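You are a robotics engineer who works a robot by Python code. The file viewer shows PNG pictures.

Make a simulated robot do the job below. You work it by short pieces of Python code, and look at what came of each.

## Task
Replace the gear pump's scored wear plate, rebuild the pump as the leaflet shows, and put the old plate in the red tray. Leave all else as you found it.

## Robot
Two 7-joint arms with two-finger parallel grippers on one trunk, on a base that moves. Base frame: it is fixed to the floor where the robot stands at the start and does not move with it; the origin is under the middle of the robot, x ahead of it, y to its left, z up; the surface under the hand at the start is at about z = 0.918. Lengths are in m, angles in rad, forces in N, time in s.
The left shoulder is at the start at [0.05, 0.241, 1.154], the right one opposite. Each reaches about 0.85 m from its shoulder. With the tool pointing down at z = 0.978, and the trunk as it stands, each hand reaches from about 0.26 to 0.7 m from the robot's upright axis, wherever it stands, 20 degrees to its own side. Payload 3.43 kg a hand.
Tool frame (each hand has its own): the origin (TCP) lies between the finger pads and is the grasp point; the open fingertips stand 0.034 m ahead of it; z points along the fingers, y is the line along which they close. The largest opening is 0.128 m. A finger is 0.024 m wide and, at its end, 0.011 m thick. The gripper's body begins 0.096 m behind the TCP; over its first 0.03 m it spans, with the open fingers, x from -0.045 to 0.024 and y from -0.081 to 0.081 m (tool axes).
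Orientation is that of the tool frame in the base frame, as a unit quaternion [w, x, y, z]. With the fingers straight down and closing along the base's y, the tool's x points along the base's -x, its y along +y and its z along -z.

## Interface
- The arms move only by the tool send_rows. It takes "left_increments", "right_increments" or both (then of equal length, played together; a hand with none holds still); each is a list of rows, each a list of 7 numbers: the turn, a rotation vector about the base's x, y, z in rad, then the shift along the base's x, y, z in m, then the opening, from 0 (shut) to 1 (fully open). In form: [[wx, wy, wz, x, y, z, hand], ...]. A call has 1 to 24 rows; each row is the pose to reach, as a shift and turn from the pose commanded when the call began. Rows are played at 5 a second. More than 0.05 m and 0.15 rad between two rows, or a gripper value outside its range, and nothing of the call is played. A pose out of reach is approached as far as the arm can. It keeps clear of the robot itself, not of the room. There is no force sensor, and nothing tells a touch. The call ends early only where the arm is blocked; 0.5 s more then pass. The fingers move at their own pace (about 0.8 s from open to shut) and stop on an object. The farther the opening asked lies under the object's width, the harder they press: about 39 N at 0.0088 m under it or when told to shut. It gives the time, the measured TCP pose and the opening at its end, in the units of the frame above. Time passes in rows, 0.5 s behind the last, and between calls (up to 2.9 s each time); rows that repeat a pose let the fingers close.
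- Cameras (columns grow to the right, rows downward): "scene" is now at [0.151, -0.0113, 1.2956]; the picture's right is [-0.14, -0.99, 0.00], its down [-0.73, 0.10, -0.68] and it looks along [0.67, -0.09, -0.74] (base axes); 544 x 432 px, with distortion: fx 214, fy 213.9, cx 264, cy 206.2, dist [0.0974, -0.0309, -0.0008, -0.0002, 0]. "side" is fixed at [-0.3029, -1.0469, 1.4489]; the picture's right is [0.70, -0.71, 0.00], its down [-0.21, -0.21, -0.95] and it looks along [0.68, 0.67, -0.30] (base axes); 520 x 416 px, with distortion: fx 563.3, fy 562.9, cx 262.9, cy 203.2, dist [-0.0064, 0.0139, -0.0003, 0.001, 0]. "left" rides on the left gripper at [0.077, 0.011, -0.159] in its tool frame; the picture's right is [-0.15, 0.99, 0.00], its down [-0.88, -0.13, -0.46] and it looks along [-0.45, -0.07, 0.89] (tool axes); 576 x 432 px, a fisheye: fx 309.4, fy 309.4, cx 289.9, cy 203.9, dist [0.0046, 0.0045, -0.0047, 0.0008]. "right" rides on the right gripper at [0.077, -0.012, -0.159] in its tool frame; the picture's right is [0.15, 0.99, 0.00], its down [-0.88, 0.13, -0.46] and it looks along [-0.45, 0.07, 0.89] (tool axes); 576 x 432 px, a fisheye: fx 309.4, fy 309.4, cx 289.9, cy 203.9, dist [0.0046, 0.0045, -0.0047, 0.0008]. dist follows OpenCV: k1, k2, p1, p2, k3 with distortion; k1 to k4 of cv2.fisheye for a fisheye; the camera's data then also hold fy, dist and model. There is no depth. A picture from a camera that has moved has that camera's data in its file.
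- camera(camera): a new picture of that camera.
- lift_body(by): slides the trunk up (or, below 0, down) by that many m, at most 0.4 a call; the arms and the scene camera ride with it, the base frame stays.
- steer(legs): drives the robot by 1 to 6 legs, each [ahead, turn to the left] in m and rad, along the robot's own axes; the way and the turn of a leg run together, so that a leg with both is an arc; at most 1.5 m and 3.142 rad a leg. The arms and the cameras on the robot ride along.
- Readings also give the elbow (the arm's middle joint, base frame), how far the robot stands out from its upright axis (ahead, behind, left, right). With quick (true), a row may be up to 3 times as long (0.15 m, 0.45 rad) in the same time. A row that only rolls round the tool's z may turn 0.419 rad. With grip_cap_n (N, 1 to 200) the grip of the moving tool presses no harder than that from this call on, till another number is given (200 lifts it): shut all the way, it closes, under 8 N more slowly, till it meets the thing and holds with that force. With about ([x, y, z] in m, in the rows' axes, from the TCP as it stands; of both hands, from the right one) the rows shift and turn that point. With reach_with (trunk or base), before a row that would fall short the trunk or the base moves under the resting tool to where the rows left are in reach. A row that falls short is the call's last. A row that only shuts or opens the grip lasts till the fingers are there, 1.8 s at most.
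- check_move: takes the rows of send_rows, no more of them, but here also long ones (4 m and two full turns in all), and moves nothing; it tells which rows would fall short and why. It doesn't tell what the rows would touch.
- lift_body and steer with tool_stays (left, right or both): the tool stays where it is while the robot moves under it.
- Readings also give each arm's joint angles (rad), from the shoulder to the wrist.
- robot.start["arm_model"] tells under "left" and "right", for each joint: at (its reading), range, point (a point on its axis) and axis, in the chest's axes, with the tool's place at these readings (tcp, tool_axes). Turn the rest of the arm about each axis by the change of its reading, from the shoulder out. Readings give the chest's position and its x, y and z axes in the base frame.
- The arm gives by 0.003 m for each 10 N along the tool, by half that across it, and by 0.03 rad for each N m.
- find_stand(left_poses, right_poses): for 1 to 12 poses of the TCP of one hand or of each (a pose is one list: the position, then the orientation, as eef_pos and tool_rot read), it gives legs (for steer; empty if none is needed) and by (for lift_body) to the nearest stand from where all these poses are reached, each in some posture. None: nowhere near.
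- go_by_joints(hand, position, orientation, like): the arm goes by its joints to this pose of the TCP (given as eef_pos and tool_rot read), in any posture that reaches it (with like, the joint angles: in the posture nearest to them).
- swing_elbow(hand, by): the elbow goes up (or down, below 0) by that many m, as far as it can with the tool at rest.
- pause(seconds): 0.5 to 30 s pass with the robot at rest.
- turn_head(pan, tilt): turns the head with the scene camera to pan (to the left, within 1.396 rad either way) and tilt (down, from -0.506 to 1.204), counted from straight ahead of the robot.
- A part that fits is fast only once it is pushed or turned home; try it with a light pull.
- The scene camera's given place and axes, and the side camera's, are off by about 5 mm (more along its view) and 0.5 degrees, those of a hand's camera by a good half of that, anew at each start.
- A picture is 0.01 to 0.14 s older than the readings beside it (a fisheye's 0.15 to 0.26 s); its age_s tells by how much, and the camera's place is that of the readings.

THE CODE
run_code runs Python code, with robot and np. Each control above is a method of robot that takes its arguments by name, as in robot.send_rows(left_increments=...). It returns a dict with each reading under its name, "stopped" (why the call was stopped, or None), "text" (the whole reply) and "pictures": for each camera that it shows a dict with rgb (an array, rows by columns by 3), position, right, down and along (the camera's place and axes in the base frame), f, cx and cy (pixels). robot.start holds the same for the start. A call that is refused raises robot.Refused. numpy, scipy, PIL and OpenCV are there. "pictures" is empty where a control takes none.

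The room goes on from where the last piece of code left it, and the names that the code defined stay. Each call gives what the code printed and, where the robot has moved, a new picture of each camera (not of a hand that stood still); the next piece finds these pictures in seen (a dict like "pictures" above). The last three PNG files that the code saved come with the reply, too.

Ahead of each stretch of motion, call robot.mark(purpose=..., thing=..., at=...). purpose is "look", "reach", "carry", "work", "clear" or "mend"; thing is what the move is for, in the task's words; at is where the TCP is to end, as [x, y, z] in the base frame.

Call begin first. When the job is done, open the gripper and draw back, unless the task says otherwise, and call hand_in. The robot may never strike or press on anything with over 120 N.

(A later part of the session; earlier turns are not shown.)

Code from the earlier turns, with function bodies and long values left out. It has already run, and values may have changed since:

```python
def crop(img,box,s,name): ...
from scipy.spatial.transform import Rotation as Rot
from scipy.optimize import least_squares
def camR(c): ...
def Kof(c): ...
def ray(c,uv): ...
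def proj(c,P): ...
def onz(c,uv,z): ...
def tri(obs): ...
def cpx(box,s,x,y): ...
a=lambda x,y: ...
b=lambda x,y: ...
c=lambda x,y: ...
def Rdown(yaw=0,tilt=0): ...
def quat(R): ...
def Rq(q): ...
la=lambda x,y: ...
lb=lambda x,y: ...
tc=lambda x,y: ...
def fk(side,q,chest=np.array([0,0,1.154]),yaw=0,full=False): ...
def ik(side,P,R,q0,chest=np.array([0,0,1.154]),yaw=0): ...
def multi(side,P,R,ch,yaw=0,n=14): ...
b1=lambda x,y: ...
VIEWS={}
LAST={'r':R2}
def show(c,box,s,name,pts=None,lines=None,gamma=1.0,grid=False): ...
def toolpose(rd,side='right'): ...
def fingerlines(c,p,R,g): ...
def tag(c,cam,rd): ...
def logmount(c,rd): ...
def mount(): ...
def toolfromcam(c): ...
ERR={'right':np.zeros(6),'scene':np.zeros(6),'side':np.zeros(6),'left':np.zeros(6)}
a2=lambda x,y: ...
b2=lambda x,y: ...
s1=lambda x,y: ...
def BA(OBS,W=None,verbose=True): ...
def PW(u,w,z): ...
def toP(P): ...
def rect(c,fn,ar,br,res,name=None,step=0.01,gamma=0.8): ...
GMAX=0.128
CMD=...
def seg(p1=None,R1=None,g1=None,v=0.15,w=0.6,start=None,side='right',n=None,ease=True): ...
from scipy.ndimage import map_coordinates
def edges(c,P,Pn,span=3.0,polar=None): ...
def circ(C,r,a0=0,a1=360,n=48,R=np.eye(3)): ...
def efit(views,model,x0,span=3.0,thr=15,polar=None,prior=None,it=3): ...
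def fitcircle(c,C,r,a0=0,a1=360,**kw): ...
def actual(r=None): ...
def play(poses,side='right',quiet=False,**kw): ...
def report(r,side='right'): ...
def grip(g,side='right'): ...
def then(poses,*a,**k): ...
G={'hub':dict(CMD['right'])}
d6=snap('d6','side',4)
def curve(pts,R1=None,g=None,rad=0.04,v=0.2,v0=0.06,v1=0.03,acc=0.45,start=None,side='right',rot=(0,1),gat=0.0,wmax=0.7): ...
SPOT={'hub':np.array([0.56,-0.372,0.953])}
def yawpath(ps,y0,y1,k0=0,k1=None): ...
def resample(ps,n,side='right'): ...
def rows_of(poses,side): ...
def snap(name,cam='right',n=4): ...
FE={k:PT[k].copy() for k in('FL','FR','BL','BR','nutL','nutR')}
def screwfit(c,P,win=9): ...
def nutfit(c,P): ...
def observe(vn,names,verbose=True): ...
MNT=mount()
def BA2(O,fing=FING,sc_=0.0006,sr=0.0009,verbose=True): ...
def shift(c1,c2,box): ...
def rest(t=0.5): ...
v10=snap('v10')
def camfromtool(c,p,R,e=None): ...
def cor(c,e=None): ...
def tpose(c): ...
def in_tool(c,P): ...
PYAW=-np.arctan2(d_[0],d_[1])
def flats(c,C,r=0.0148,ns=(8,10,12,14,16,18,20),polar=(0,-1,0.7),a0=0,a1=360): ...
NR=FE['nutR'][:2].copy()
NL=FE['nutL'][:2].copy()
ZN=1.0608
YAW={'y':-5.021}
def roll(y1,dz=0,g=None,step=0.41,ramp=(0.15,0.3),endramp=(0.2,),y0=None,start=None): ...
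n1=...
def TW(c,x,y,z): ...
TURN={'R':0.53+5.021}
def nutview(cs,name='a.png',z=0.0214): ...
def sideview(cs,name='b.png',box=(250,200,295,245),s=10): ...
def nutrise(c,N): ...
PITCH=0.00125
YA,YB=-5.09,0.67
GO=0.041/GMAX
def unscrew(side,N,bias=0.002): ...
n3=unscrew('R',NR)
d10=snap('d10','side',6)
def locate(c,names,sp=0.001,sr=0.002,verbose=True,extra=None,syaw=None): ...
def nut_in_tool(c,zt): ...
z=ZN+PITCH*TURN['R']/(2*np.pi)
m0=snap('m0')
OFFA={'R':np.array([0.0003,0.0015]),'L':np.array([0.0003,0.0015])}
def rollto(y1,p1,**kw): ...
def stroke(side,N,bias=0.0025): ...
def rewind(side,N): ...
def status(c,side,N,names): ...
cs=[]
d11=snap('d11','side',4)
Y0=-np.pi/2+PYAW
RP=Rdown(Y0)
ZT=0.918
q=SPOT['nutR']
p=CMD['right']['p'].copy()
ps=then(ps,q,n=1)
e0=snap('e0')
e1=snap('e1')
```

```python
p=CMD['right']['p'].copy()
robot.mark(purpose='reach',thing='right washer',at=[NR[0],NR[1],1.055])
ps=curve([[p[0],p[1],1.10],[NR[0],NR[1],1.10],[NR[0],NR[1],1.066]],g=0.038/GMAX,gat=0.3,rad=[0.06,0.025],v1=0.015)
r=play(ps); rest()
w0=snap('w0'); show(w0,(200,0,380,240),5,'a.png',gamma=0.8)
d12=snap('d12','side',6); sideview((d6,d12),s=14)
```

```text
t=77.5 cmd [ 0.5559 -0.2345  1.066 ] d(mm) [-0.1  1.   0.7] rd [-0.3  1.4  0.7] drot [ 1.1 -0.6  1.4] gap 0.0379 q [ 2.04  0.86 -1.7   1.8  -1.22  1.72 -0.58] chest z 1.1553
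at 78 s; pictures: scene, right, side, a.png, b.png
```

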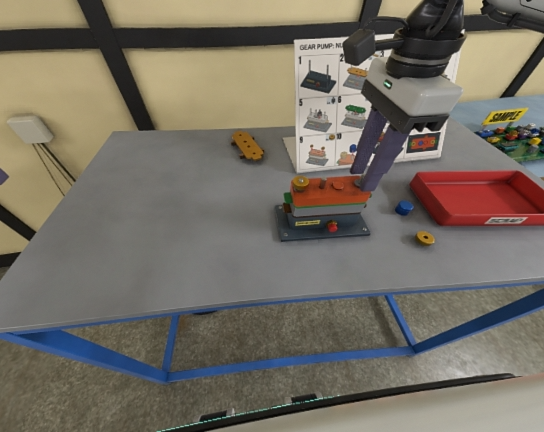

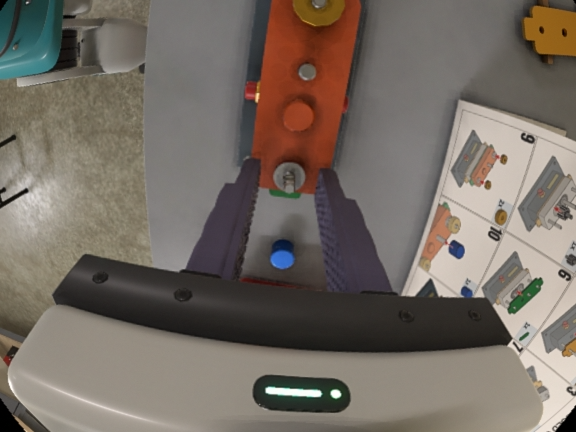

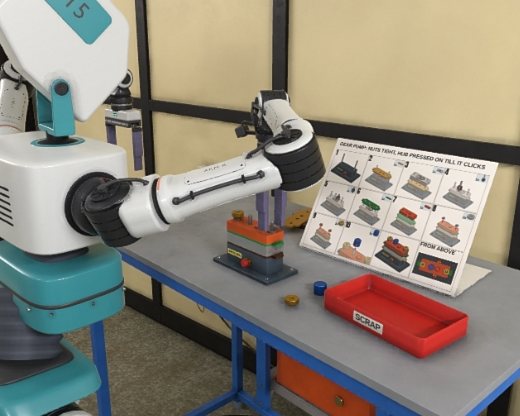

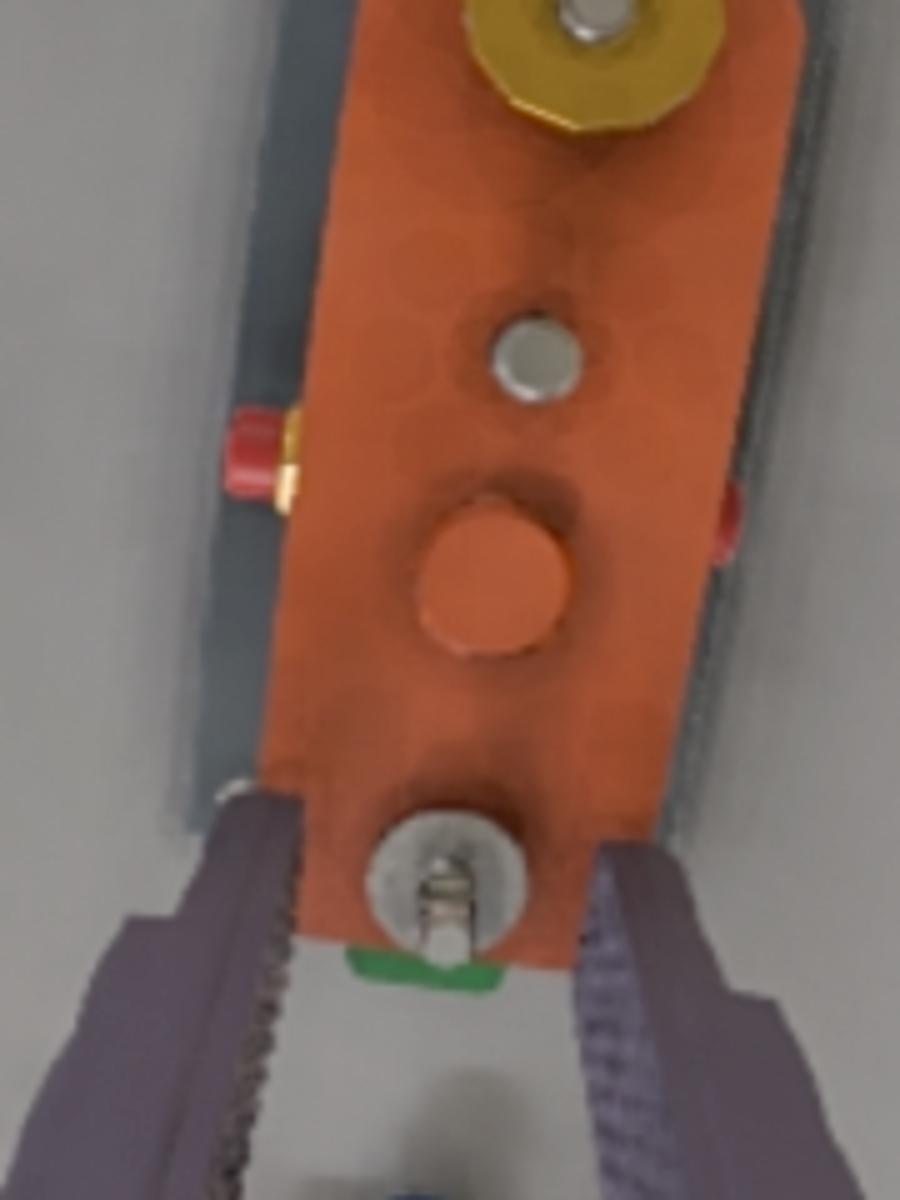

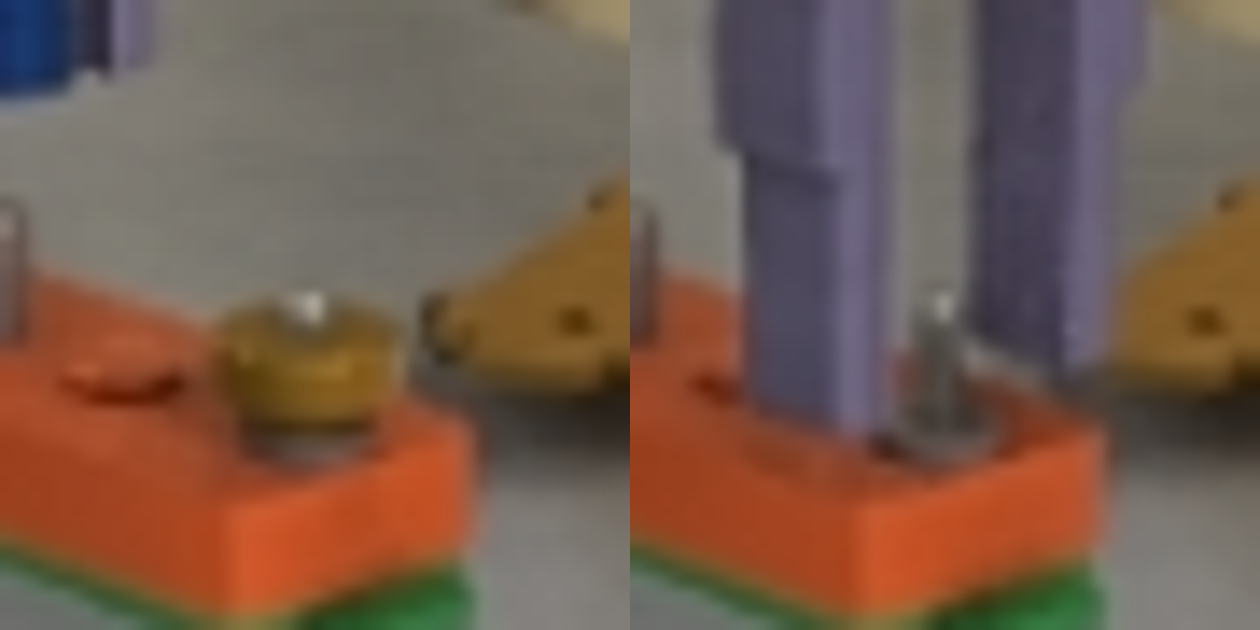

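```python
def rrect(hl,hw,rc,n_l=24,n_w=8,n_c=3):
    """rounded rectangle in (u,w): points and outward normals"""
    P=[];N=[]
    for su,sw in((1,1),(-1,1),(-1,-1),(1,-1)):
        for a_ in (np.arange(n_c)+0.5)/n_c*np.pi/2:
            P.append([su*(hl-rc+rc*np.cos(a_)),sw*(hw-rc+rc*np.sin(a_))]);N.append([su*np.cos(a_),sw*np.sin(a_)])
    for s in(1,-1):
        for t in np.linspace(-1,1,n_l): P.append([t*(hl-rc),s*hw]);N.append([0,s])
        for t in np.linspace(-1,1,n_w): P.append([s*hl,t*(hw-rc)]);N.append([s,0])
    return np.array(P),np.array(N,float)
def colat(c,uv): return np.stack([map_coordinates(c['f32'][...,k],[uv[:,1],uv[:,0]],order=1,mode='nearest') for k in range(3)],-1)
def isorange(C): return (C[:,0]>1.9*C[:,1])&(C[:,0]>2.3*C[:,2])&(C[:,0]>70)
def isgreyish(C): return (C.max(1)<1.35*C.min(1))
locate(w0,[],extra={'nutL':(FE['nutL'],proj(cor(w0),fitcircle(w0,FE['nutL'],0.0148,190,350,polar=(0,-1,0.7),span=4)[0]))})
cviews=[VIEWS[k] for k in('v1','v2','v3','v4','v10','n2')]+[n3,cs[-1],m0]
def cover_model(x,j=None):
    P,N=rrect(x[3],x[4],0.008); c_,s_=np.cos(x[2]),np.sin(x[2]); M=np.array([[c_,s_],[-s_,c_]])
    Q=P@M+x[:2]; Qn=(P+1e-4*N)@M+x[:2]; A=PW(Q[:,0],Q[:,1],x[5]);B=PW(Qn[:,0],Qn[:,1],x[5])
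    return (A,B) if j is None else (A[MASK[j]],B[MASK[j]])
x0=np.array([0,0,0,0.0705,0.028,1.0204])
for it in range(2):
    MASK=[]
    for c_ in cviews:
        cc=cor(c_);A,B=cover_model(x0); n_=(B-A)/1e-4; uv=proj(cc,A); d=proj(cc,B)-uv; d/=np.linalg.norm(d,axis=1)[:,None]
        m=(((cc['position']-A)*n_).sum(1)<-0.008)&isorange(colat(c_,uv-2.5*d))&~isorange(colat(c_,uv+2.5*d))&(uv[:,1]>4)
        o=colat(c_,uv+3*d); m&=~((o[:,2]>1.08*o[:,1])&(o[:,0]>1.02*o[:,1]))&~(o[:,0]>1.5*o[:,2]); MASK.append(m)
    x0=efit(cviews,lambda x,j:cover_model(x,j),x0,polar=(-0.7,0.3,0.6)); print(x0,efit.rms,efit.n,[m.sum() for m in MASK])
for k,(r_,z_,u_) in {'boss':(0.009,1.023,-0.015),'shaft':(0.005,1.044,0.015)}.items():
    vs=[w0,n1,v10,m0]; 
    print(k,[ (toP(fitcircle(c_,PW(u_,0,z_),r_,thr=5)[0])*1000).round(1).tolist()+[round(fitcircle(c_,PW(u_,0,z_),r_,thr=5)[1]*1000,1)] for c_ in vs])
f_=fitcircle(w0,np.r_[NR,1.0244],0.011,polar=(0.2,-0.6,-0.7),span=4); print('washer',toP(f_[0]),f_[1:],in_tool(w0,f_[0]))
rect(w0,lambda a,b:PW(a,b,1.0244),(-0.035,-0.08),(0.022,-0.022),0.00005,'a.png',step=0.005);
```

```text
pose-cmd [-0.6  1.6  0.2  0.2  0.1  0.3] sd [0.3 0.2 1.  2.  2.  2. ] res [-0. -0.]
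[0.0001 0.0002 0.0004 0.0704 0.0279 1.0198] 0.22199939267165086 230 [np.int64(16), np.int64(51), np.int64(47), np.int64(35), np.int64(25), np.int64(12), np.int64(14), np.int64(13), np.int64(17)]
[0.0001 0.0002 0.0003 0.0704 0.0279 1.0197] 0.22153858282821112 242 [np.int64(16), np.int64(51), np.int64(48), np.int64(42), np.int64(28), np.int64(13), np.int64(14), np.int64(14), np.int64(17)]
boss [[-15.2, -0.2, 1023.0, np.float64(9.6)], [-15.6, -0.3, 1023.0, np.float64(9.5)], [-15.6, -0.1, 1023.0, np.float64(10.2)], [-15.9, -0.3, 1023.0, np.float64(10.3)]]
shaft [[15.4, -0.2, 1044.0, np.float64(4.8)], [15.0, -0.1, 1044.0, np.float64(4.7)], [13.4, -0.4, 1044.0, np.float64(4.7)], [13.0, -0.0, 1044.0, np.float64(5.0)]]
washer [-0.0575  0.0001  1.0244] (np.float64(0.011040854240392918), 0.39, 48) [-0.0014  0.0008  0.0418]
at 78 s; pictures: a.png
```

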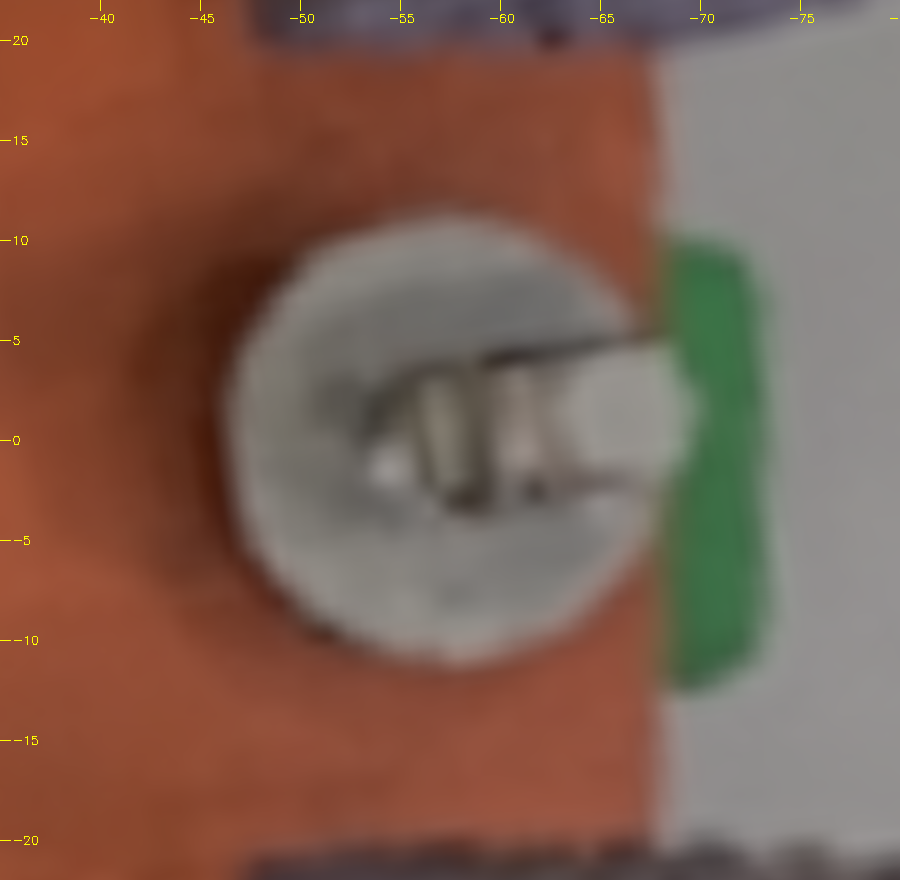

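```python
def locate2(c,cont,pts=None,sp=0.0012,sr=0.002,syaw=None,span=3,verbose=True,thr=12):
    pc,Rc=c['cmd']; sg=np.array([sp]*3+[sr,sr,syaw or sr]); d=np.zeros(6)
    if 'pose' in c: d=np.r_[c['pose'][0]-pc,Rot.from_matrix(c['pose'][1]@Rc.T).as_rotvec()]
    mk=lambda d:camfromtool(c,pc+d[:3],Rot.from_rotvec(d[3:]).as_matrix()@Rc)
    obs=[(FE[k],proj(cor(c),screwfit(c,FE[k])[0])) for k in (pts or [])]
    for it in range(4):
        cc=mk(d); E=[]
        if it or not obs:
          for A,B,polar,test in cont:
            uv=proj(cc,A); dd=proj(cc,B)-uv; dd/=np.linalg.norm(dd,axis=1)[:,None]
            m=(uv[:,1]>5)&(uv[:,0]>5)&(uv[:,0]<570)&(uv[:,1]<280)
            e_,n_,st=edges(cc,A,B,span if it<2 else 1.5,polar); m&=st>thr
            if test is not None: m&=test(cc,A,(B-A)/1e-4,colat(c,e_-2.2*dd),colat(c,e_+2.2*dd))
            E.append((A[m],e_[m],n_[m]))
        def f(d):
            cc=mk(d); return np.concatenate([d/sg]+[(proj(cc,P)-uv)/0.15 for P,uv in obs]+[((proj(cc,A)-e_)*n_).sum(1)/0.4 for A,e_,n_ in E if len(A)])
        s=least_squares(f,d,x_scale=0.001,loss='soft_l1',f_scale=1); d=s.x
    c['pose']=(pc+d[:3],Rot.from_rotvec(d[3:]).as_matrix()@Rc); locate2.E=E
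    if verbose: print('pose-cmd',(d*1000).round(1),'sd',(np.sqrt(np.diag(np.linalg.inv(s.jac.T@s.jac)))*1000).round(1),'n',[len(x[0]) for x in E],'rms %.2f'%np.sqrt(np.mean(s.fun[6:]**2)),'pose',c['pose'][0])
    return d
def ispurple(o): return (o[:,2]>1.06*o[:,1])&(o[:,0]>1.02*o[:,1])&(o[:,2]>0.85*o[:,0])
def sil(cc,A,n): return ((cc['position']-A)*n).sum(1)<-0.004
XCOV=np.array([0.0001,0.0002,0,0.0705,0.028,1.0197])
C_COVER=(*cover_model(XCOV),(-0.7,0.3,0.6),lambda cc,A,n,i,o:sil(cc,A,n)&isorange(i)&~ispurple(o)&(o[:,0]<1.5*o[:,2]))
C_NUTL=(*circ(FE['nutL'],0.01485),(0,-1,0.7),lambda cc,A,n,i,o:sil(cc,A,n)&isorange(o))
locate2(w0,[C_COVER,C_NUTL])
p=CMD['right']['p']+[0.0006,-0.0014,0]; p[2]=1.0522
ps=seg(p+[0,0,0.003],v=0.04,ease=False); ps=then(ps,p,n=1)
r=play(ps); rest(); w1=snap('w1'); locate2(w1,[C_COVER,C_NUTL])
f_=fitcircle(w1,np.r_[NR,1.0237],0.011,polar=(0.2,-0.6,-0.7),span=4); print('washer',toP(f_[0]),f_[1:],in_tool(w1,f_[0]))
r=play(grip(0)); w2=snap('w2');locate2(w2,[C_COVER,C_NUTL]); nutview([w1,w2],z=0.030)
```

```text
pose-cmd [-0.5  1.6  0.6  0.2  0.1  0.5] sd [0.1 0.3 0.4 1.9 1.9 1.1] n [37, 5] rms 0.45 pose [ 0.5555 -0.2329  1.0666]
t=78.7 cmd [ 0.5565 -0.2359  1.0522] d(mm) [-1.2  0.8  3.4] rd [-0.6  1.3  4.2] drot [ 1.7 -0.8  3.5] gap 0.0377 q [ 2.02  0.87 -1.71  1.82 -1.24  1.7  -0.58] chest z 1.1555
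pose-cmd [-0.9  1.3  3.7  0.4  0.3  0.1] sd [0.1 0.3 0.4 2.  2.  1.2] n [35, 3] rms 0.54 pose [ 0.5556 -0.2346  1.0559]
washer [-0.0578  0.0003  1.0237] (np.float64(0.011098570612383325), 0.37, 46) [-0.0001  0.0006  0.0322]
t=80.0 cmd [ 0.5565 -0.2359  1.0522] d(mm) [-1.4  0.9  3.4] rd [-0.9  1.4  4.2] drot [1.  0.2 2.7] gap 0.0206 q [ 2.02  0.87 -1.71  1.82 -1.24  1.7  -0.58] chest z 1.1535
pose-cmd [-1.2  1.2  3.8 -0.   0.2  0.8] sd [0.1 0.5 0.3 2.  2.  1.1] n [37, 3] rms 0.36 pose [ 0.5554 -0.2346  1.056 ]
at 80 s; pictures: scene, right, side, a.png
```

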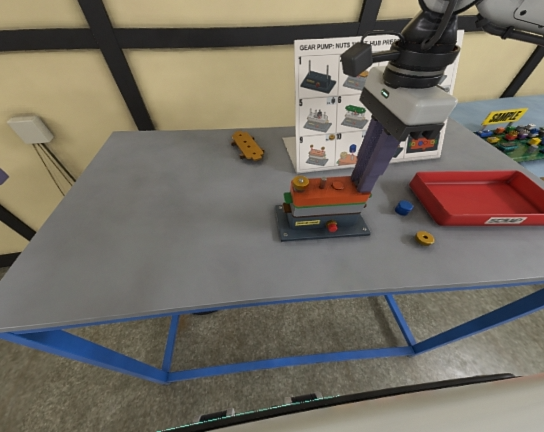

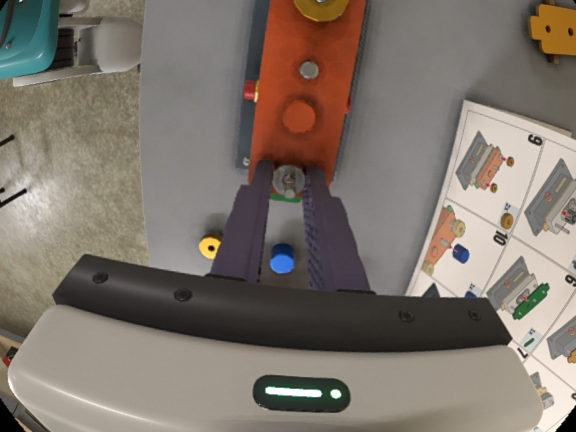

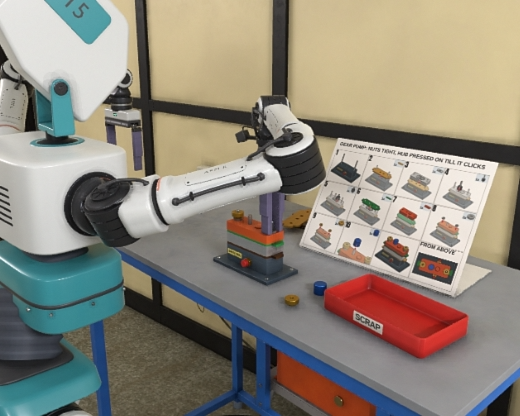

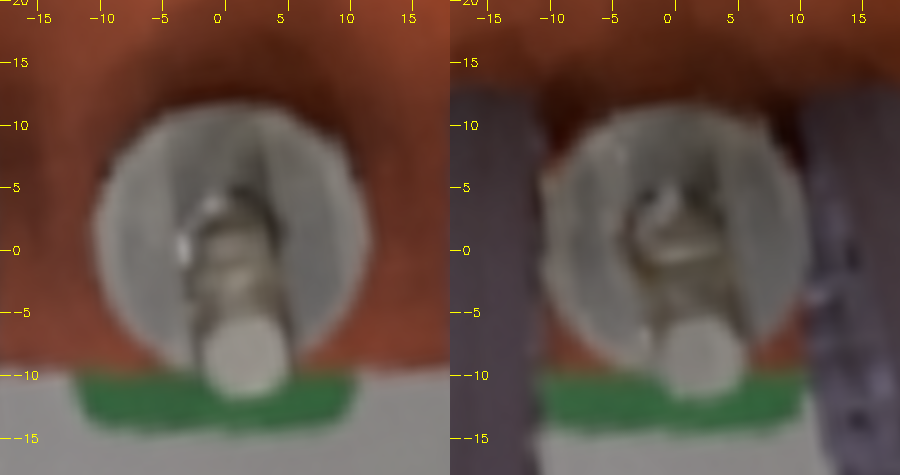

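```python
DZ=0.0022
ERR['right'][:3]+=MNT[1]@np.array([0,0,-DZ])
for k in FE: FE[k]=FE[k]+[0,0,DZ]
XCOV[5]+=DZ; ZCOV=XCOV[5]
C_COVER=(*cover_model(XCOV),(-0.7,0.3,0.6),C_COVER[3]); C_NUTL=(*circ(FE['nutL'],0.01485),(0,-1,0.7),C_NUTL[3])
NT=0.0192
SPOT['washR']=np.array([0.48,-0.31,ZT+0.0342])
q=SPOT['washR']; p=CMD['right']['p'].copy(); G['washR']=dict(CMD['right'])
robot.mark(purpose='carry',thing='right washer',at=q.tolist())
ps=seg(p+[0.0003,0,0.030],v=0.045,ease=False)
ps+=curve([[p[0],p[1],1.10],[q[0],q[1],1.095],q+[0,0,0.003]],rad=[0.015,0.05],start=ps[-1])
ps=then(ps,q,n=1)
r=play(ps); e0=snap('e2')
print(r['right_finger_gap'])
robot.mark(purpose='clear',thing='right washer',at=(q+[0,0,0.03]).tolist())
if r['right_finger_gap']>0.018: r=play(grip(0.036/GMAX),quiet=True)
e1=snap('e3'); nutview([w2,e0,e1],z=0.030)
```

```text
t=82.9 cmd [ 0.48   -0.31    0.9522] d(mm) [ 0.1 -1.4 -1.2] rd [-0.9 -1.   0.2] drot [ 1.6 -0.5  3. ] gap 0.0206 q [ 1.89  1.28 -1.82  2.19 -1.46  1.57 -0.63] chest z 1.157
0.0206
at 84 s; pictures: scene, right, side, a.png
```

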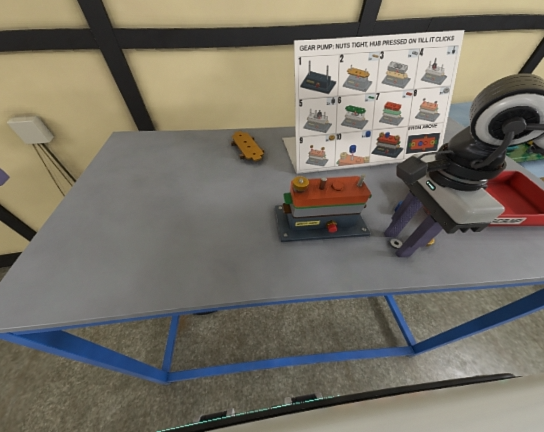

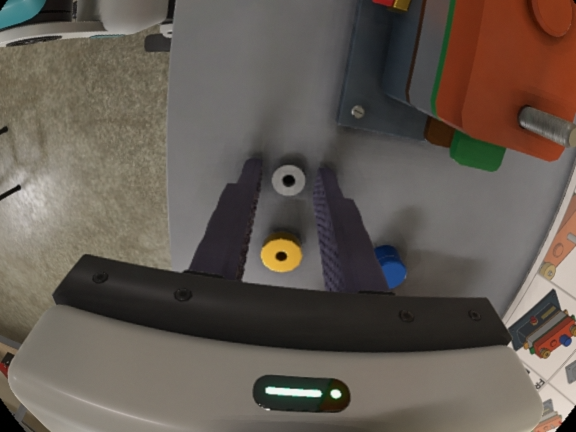

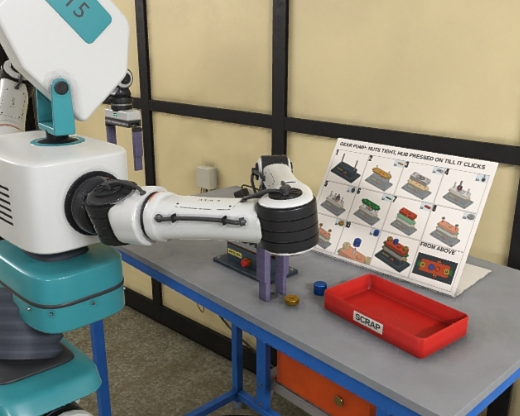

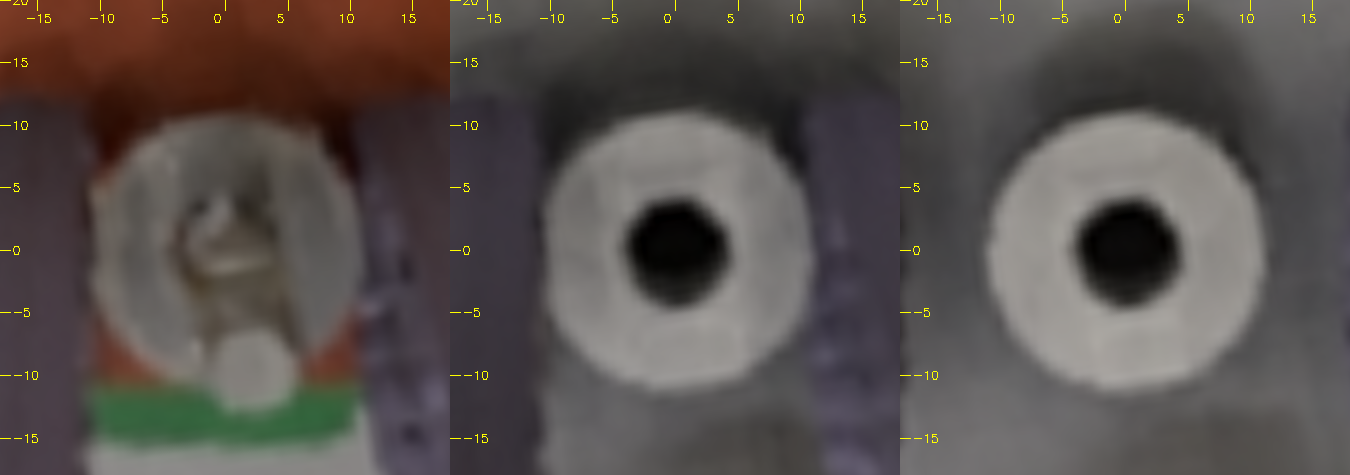

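```python
p=CMD['right']['p'].copy()
ps=resample(curve([[p[0],p[1],1.11],[NL[0],NL[1],1.11],[NL[0],NL[1],1.082]],rad=[0.07,0.03],g=GO,v1=0.015),24)
ps=[(a_,b_,GO if k>3 else CMD['right']['g']) for k,(a_,b_,_) in enumerate(ps)]
ps=yawpath(ps,Y0,-4.9,k0=2); ps.append((np.r_[NL,1.078],Rdown(-5.021),GO)); 
ck=robot.check_move(right_increments=rows_of(ps[1:],'right')); print(ck['text'])
if ck['text'].startswith('every'):
    robot.mark(purpose='reach',thing='left nut',at=[NL[0],NL[1],ZN])
    ps2=resample(ps,24); ps2=yawpath([(a_,b_,GO if k>3 else CMD['right']['g']) for k,(a_,b_,_) in enumerate(ps2)],Y0,-5.021,k0=1)
    r=play(ps2); YAW['y']=-5.021; rest(); print(r['text'].split('right joints')[1][:60])
    m1=snap('m1'); locate2(m1,[C_COVER,C_NUTL],pts=[]); show(m1,(200,0,380,260),5,'a.png',gamma=0.8)
```

```text
every row is in reach
t=88.9 cmd [ 0.5614 -0.1193  1.078 ] d(mm) [-0.4 -1.3  0.4] rd [-0.2  0.1  0.5] drot [-3.4 -1.3 -3.6] gap 0.0408 q [ 2.3   0.47 -2.02  1.68 -0.94  1.46  2.9 ] chest z 1.1535
 allow a turn about the tool's z of: [0.349, -6.109]
trunk t
pose-cmd [ 0.1 -1.9  0.4 -0.  -0.1 -4.1] sd [0.1 0.3 0.4 1.9 1.9 1.1] n [42, 5] rms 0.35 pose [ 0.5614 -0.1212  1.0784]
at 89 s; pictures: scene, right, side, a.png
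```

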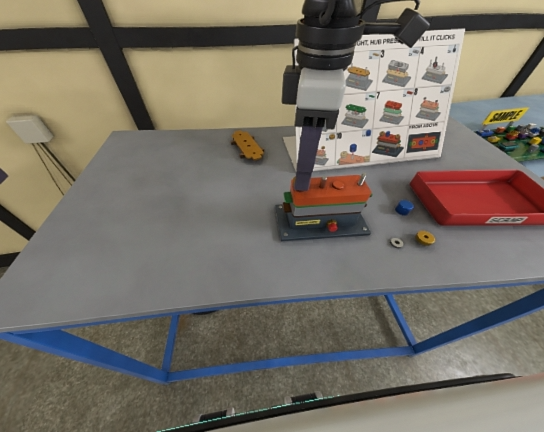

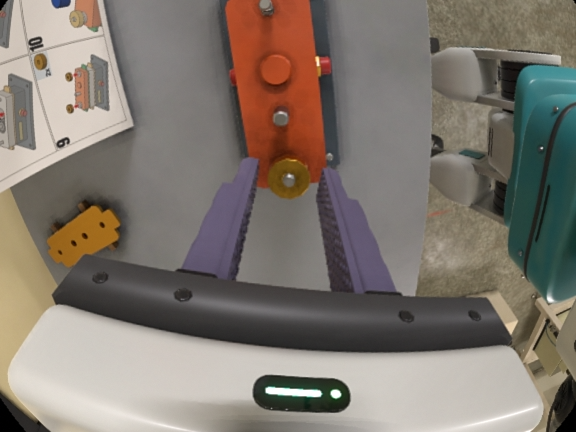

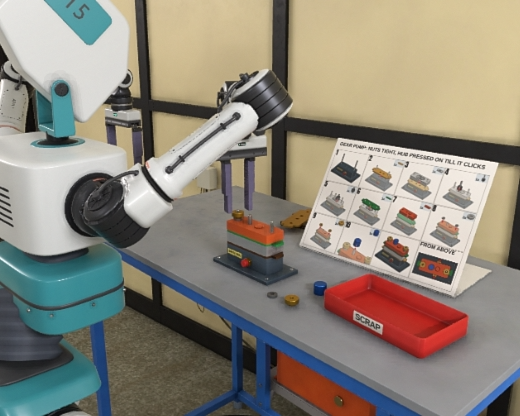

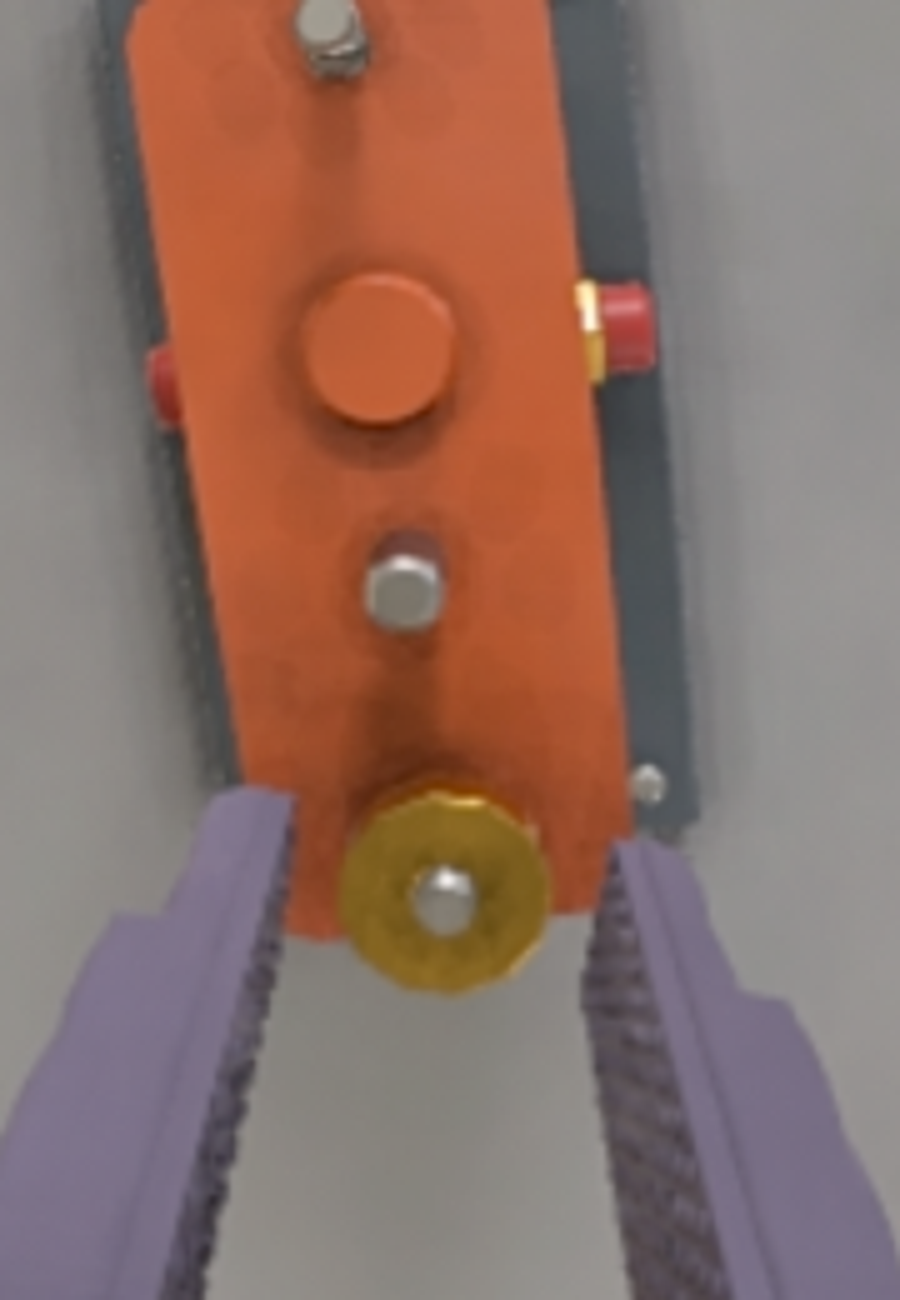

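```python
YA,YB=-5.021,0.739; TURN['L']=0; OFFA['L']=np.array([0.0,0.0014])
def status(c,side,N):
    d=locate2(c,[C_COVER],pts=[],syaw=0.03,verbose=False,span=4); z0=FE['nutR'][2]+PITCH*TURN[side]/(2*np.pi)
    f_=nutfit(c,np.r_[N,z0]); cc=cor(c); dd=f_[0]-cc['position']; t=np.dot(N-cc['position'][:2],dd[:2])/np.dot(dd[:2],dd[:2]); P=cc['position']+t*dd
    print('turns %.2f'%(TURN[side]/2/np.pi),'hand-cmd',(d[:3]*1000).round(1),'rd z %.1f'%((c['rd']['right_eef_pos'][2]-c['cmd'][0][2])*1000),'nut rise %.1f (thread %.1f)'%((P[2]-FE['nutR'][2])*1000,(z0-FE['nutR'][2])*1000),'in tool',(in_tool(c,P)*1000).round(1),'gap',c['rd']['right_finger_gap'],'q7',c['rd']['right_joint angles'][6])
    return d[2]
play(seg(np.r_[NL+OFFA['L'],ZN],v=0.05),quiet=True); play(grip(0),quiet=True)
robot.mark(purpose='work',thing='left nut',at=[NL[0],NL[1],ZN+0.006])
cs=[]
r=play(rollto(YB,[NL[0],NL[1],ZN+0.00115],ramp=(0.08,0.15,0.3),endramp=(0.25,0.06)),quiet=True); YAW['y']=YB; TURN['L']+=YB-YA
c_=snap('l0',n=2); cs.append(c_); status(c_,'L',NL)
for k in range(3):
    rewind('L',NL); c_=stroke('L',NL,bias=0.0005); cs.append(c_); status(c_,'L',NL)
nutview(cs[-3:],z=NT); show(c_,(150,40,450,300),4,'b.png',gamma=0.8)
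```

```text
turns 0.92 hand-cmd [ 0.5  0.5 -0.7] rd z -0.1 nut rise 1.4 (thread 1.1) in tool [ 0.7  0.  18.4] gap 0.0271 q7 -2.672
turns 1.83 hand-cmd [ 0.1 -0.1 -1. ] rd z -0.8 nut rise 3.3 (thread 2.3) in tool [-0.  -0.  17.7] gap 0.0285 q7 -2.679
turns 2.75 hand-cmd [-0.1 -0.2 -0.6] rd z 0.2 nut rise 4.3 (thread 3.4) in tool [-0.3  0.  18.2] gap 0.0287 q7 -2.677
turns 3.67 hand-cmd [-0.2 -0.2 -0.4] rd z 0.0 nut rise 3.5 (thread 4.6) in tool [-0.2  0.3 20.5] gap 0.0272 q7 -2.677
at 121 s; pictures: scene, right, side, a.png, b.png
```

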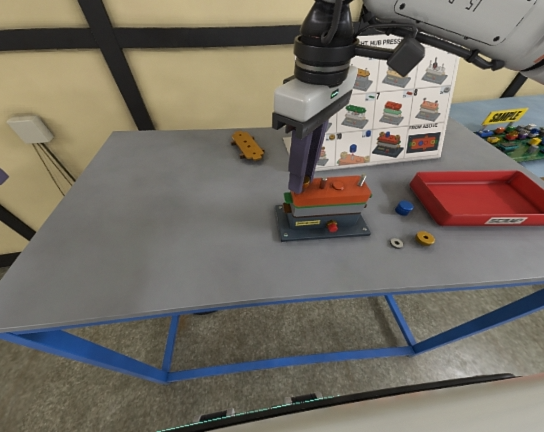

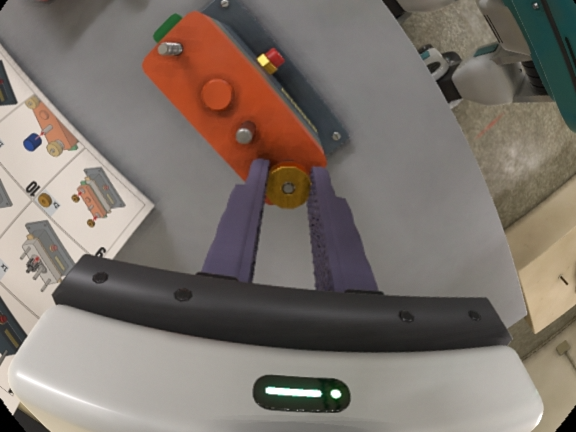

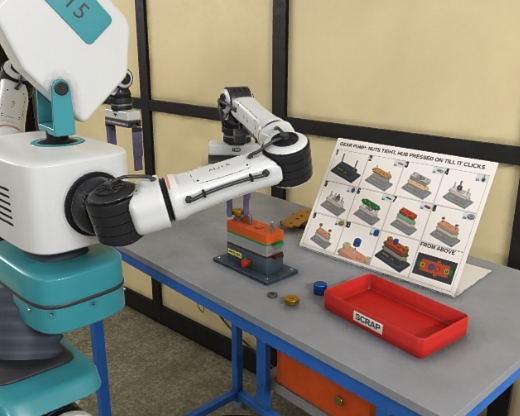

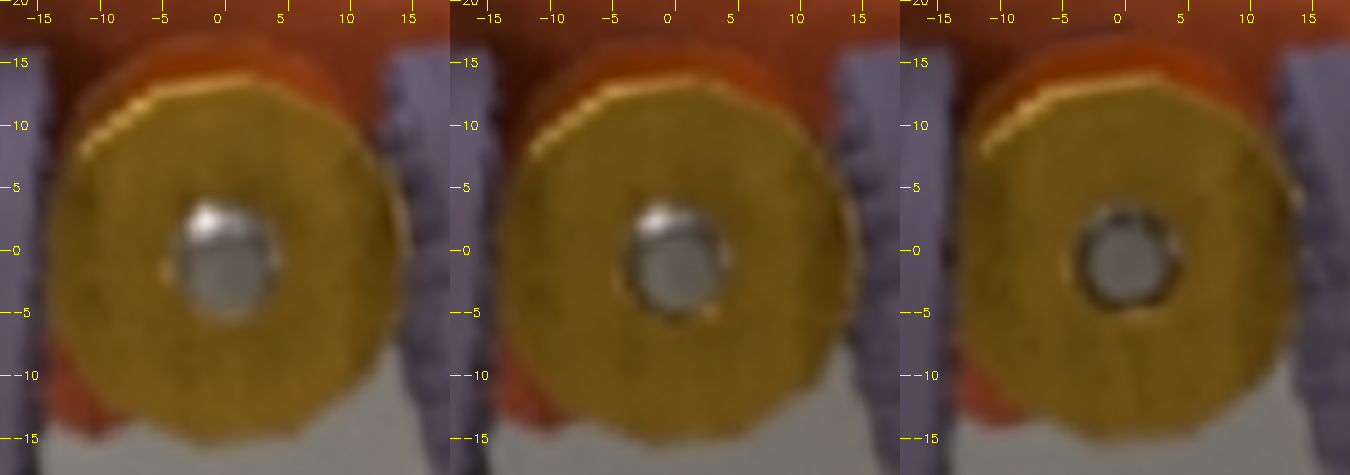

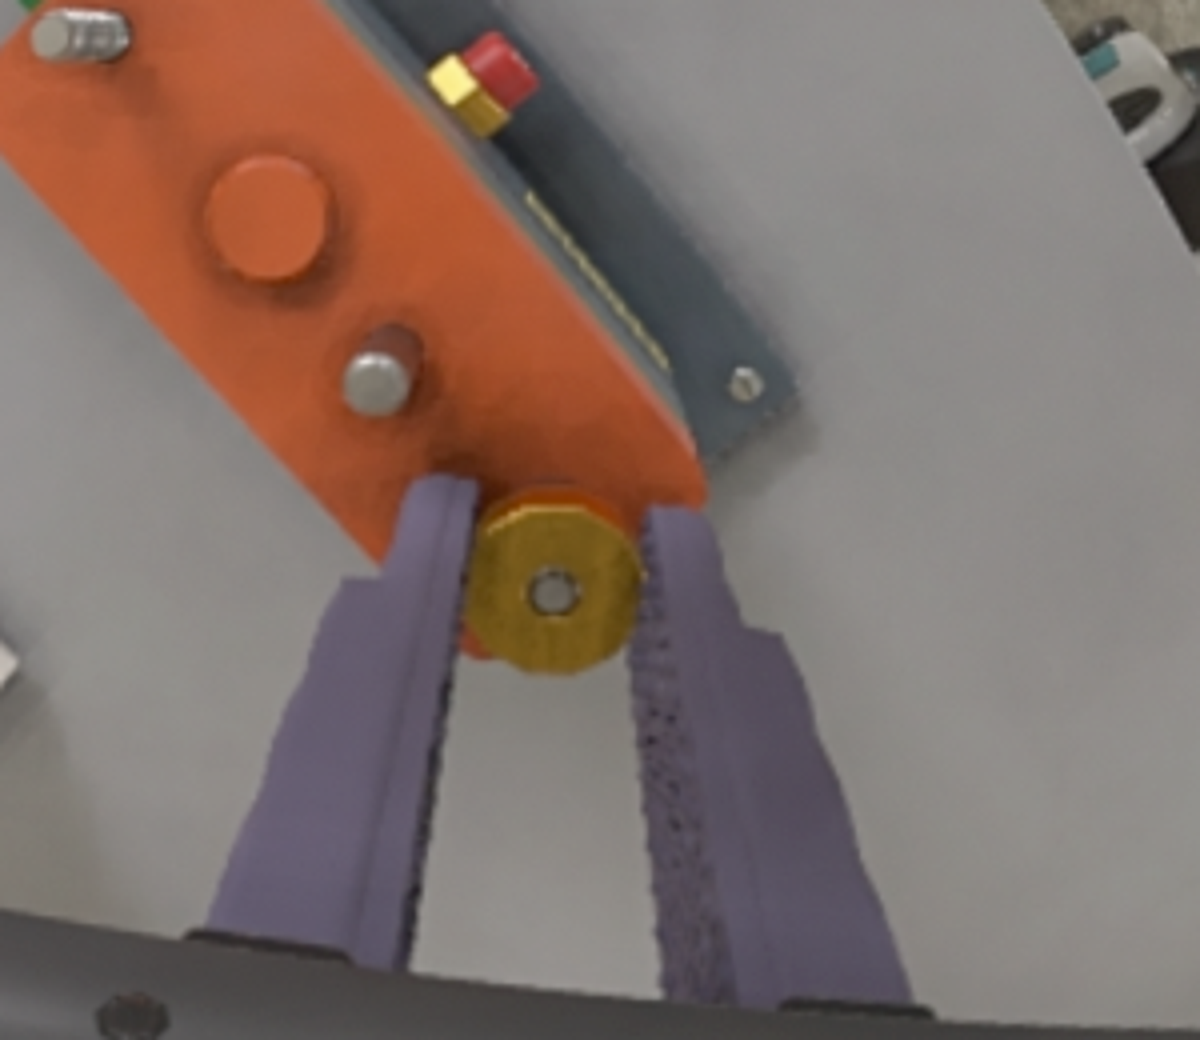

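```python
rewind('L',NL); c_=stroke('L',NL,bias=0.0025); status(c_,'L',NL); nutview([cs[-1],c_],z=NT)
```

```text
turns 4.58 hand-cmd [ 0.  -0.4 -0.5] rd z 0.4 nut rise 8.1 (thread 5.7) in tool [-0.3  0.1 18.9] gap 0.0283 q7 -2.679
at 130 s; pictures: scene, right, side, a.png
```

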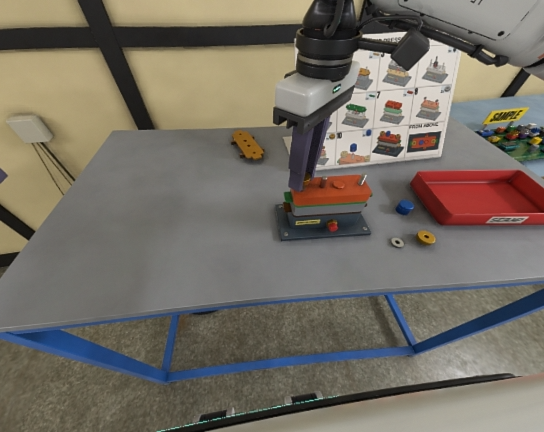

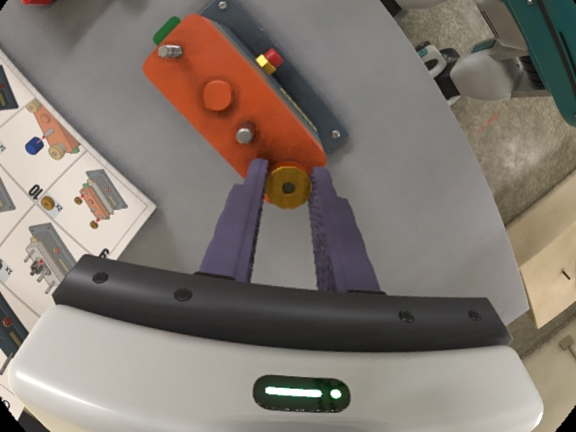

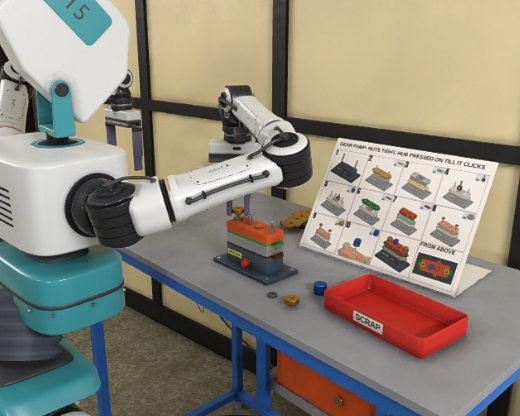

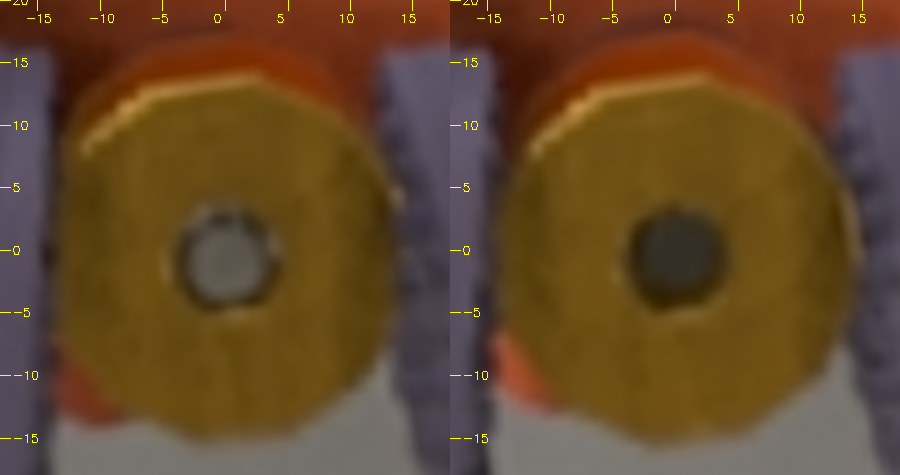

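```python
SPOT['nutL']=np.array([0.46,-0.085,ZT+0.015+0.0195])
q=SPOT['nutL']; p=CMD['right']['p'].copy()
robot.mark(purpose='carry',thing='left nut',at=q.tolist())
ps=seg(p+[0,0,0.018],v=0.04,ease=False)
ps+=curve([[p[0],p[1],1.108],[q[0],q[1],1.10],q+[0,0,0.003]],R1=RP,rad=[0.02,0.05],start=ps[-1],rot=(0,0.85),wmax=0.72)
ps=then(ps,q,n=1)
r=play(ps); YAW['y']=Y0; e0=snap('e4',n=2)
robot.mark(purpose='clear',thing='left nut',at=(q+[0,0,0.03]).tolist())
r=play(grip(GO),quiet=True); e1=snap('e5',n=2)
print(nut_in_tool(e0,NT),nut_in_tool(e1,NT))
robot.mark(purpose='reach',thing='left washer',at=[NL[0],NL[1],1.056])
ps=curve([[q[0],q[1],1.10],[NL[0],NL[1]-0.001,1.10],[NL[0],NL[1]-0.001,1.066]],g=0.036/GMAX,gat=0.3,rad=[0.04,0.025],v1=0.015)
r=play(ps); rest()
w3=snap('w3'); locate2(w3,[C_COVER])
def washfit(c,P):
    f_=fitcircle(c,P,0.011,polar=(0.2,-0.6,-0.7),span=4); return f_
f_=washfit(w3,np.r_[NL,ZCOV+0.004]); print('washer',toP(f_[0]),f_[1:],in_tool(w3,f_[0]))
nutview([e0,e1],z=NT); show(w3,(200,60,380,300),5,'b.png',gamma=0.8)
```

```text
t=134.6 cmd [ 0.46   -0.085   0.9525] d(mm) [-0.1 -0.6  0.2] rd [-1.3  0.9 -0.6] drot [-2.9  0.9  3. ] gap 0.0283 q [ 2.01  0.5  -1.9   2.14 -1.29  1.28  0.01] chest z 1.1556
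(array([-0.0009, -0.0003,  0.0192]), (array([ 0.4597, -0.0859,  0.9333]), np.float64(0.014761619810919549), 0.35, 48)) (array([-0.0006, -0.0002,  0.0192]), (array([ 0.4598, -0.0855,  0.9333]), np.float64(0.014734055402844167), 0.25, 48))
t=137.6 cmd [ 0.5614 -0.1203  1.066 ] d(mm) [-0.7 -0.9 -1.4] rd [ 0.2 -1.4 -1.6] drot [ 0.7  2.1 -3.6] gap 0.0355 q [ 2.09  0.54 -1.78  1.7  -1.12  1.59 -0.4 ] chest z 1.1541
pose-cmd [-0.9 -0.  -0.   0.   0.1 -0.3] sd [0.3 1.2 1.2 2.  2.  2. ] n [8] rms 0.23 pose [ 0.5604 -0.1204  1.066 ]
washer [ 0.0579 -0.      1.0259] (np.float64(0.011159693042225428), 0.37, 48) [0.0013 0.0009 0.0401]
at 138 s; pictures: scene, right, side, a.png, b.png
```

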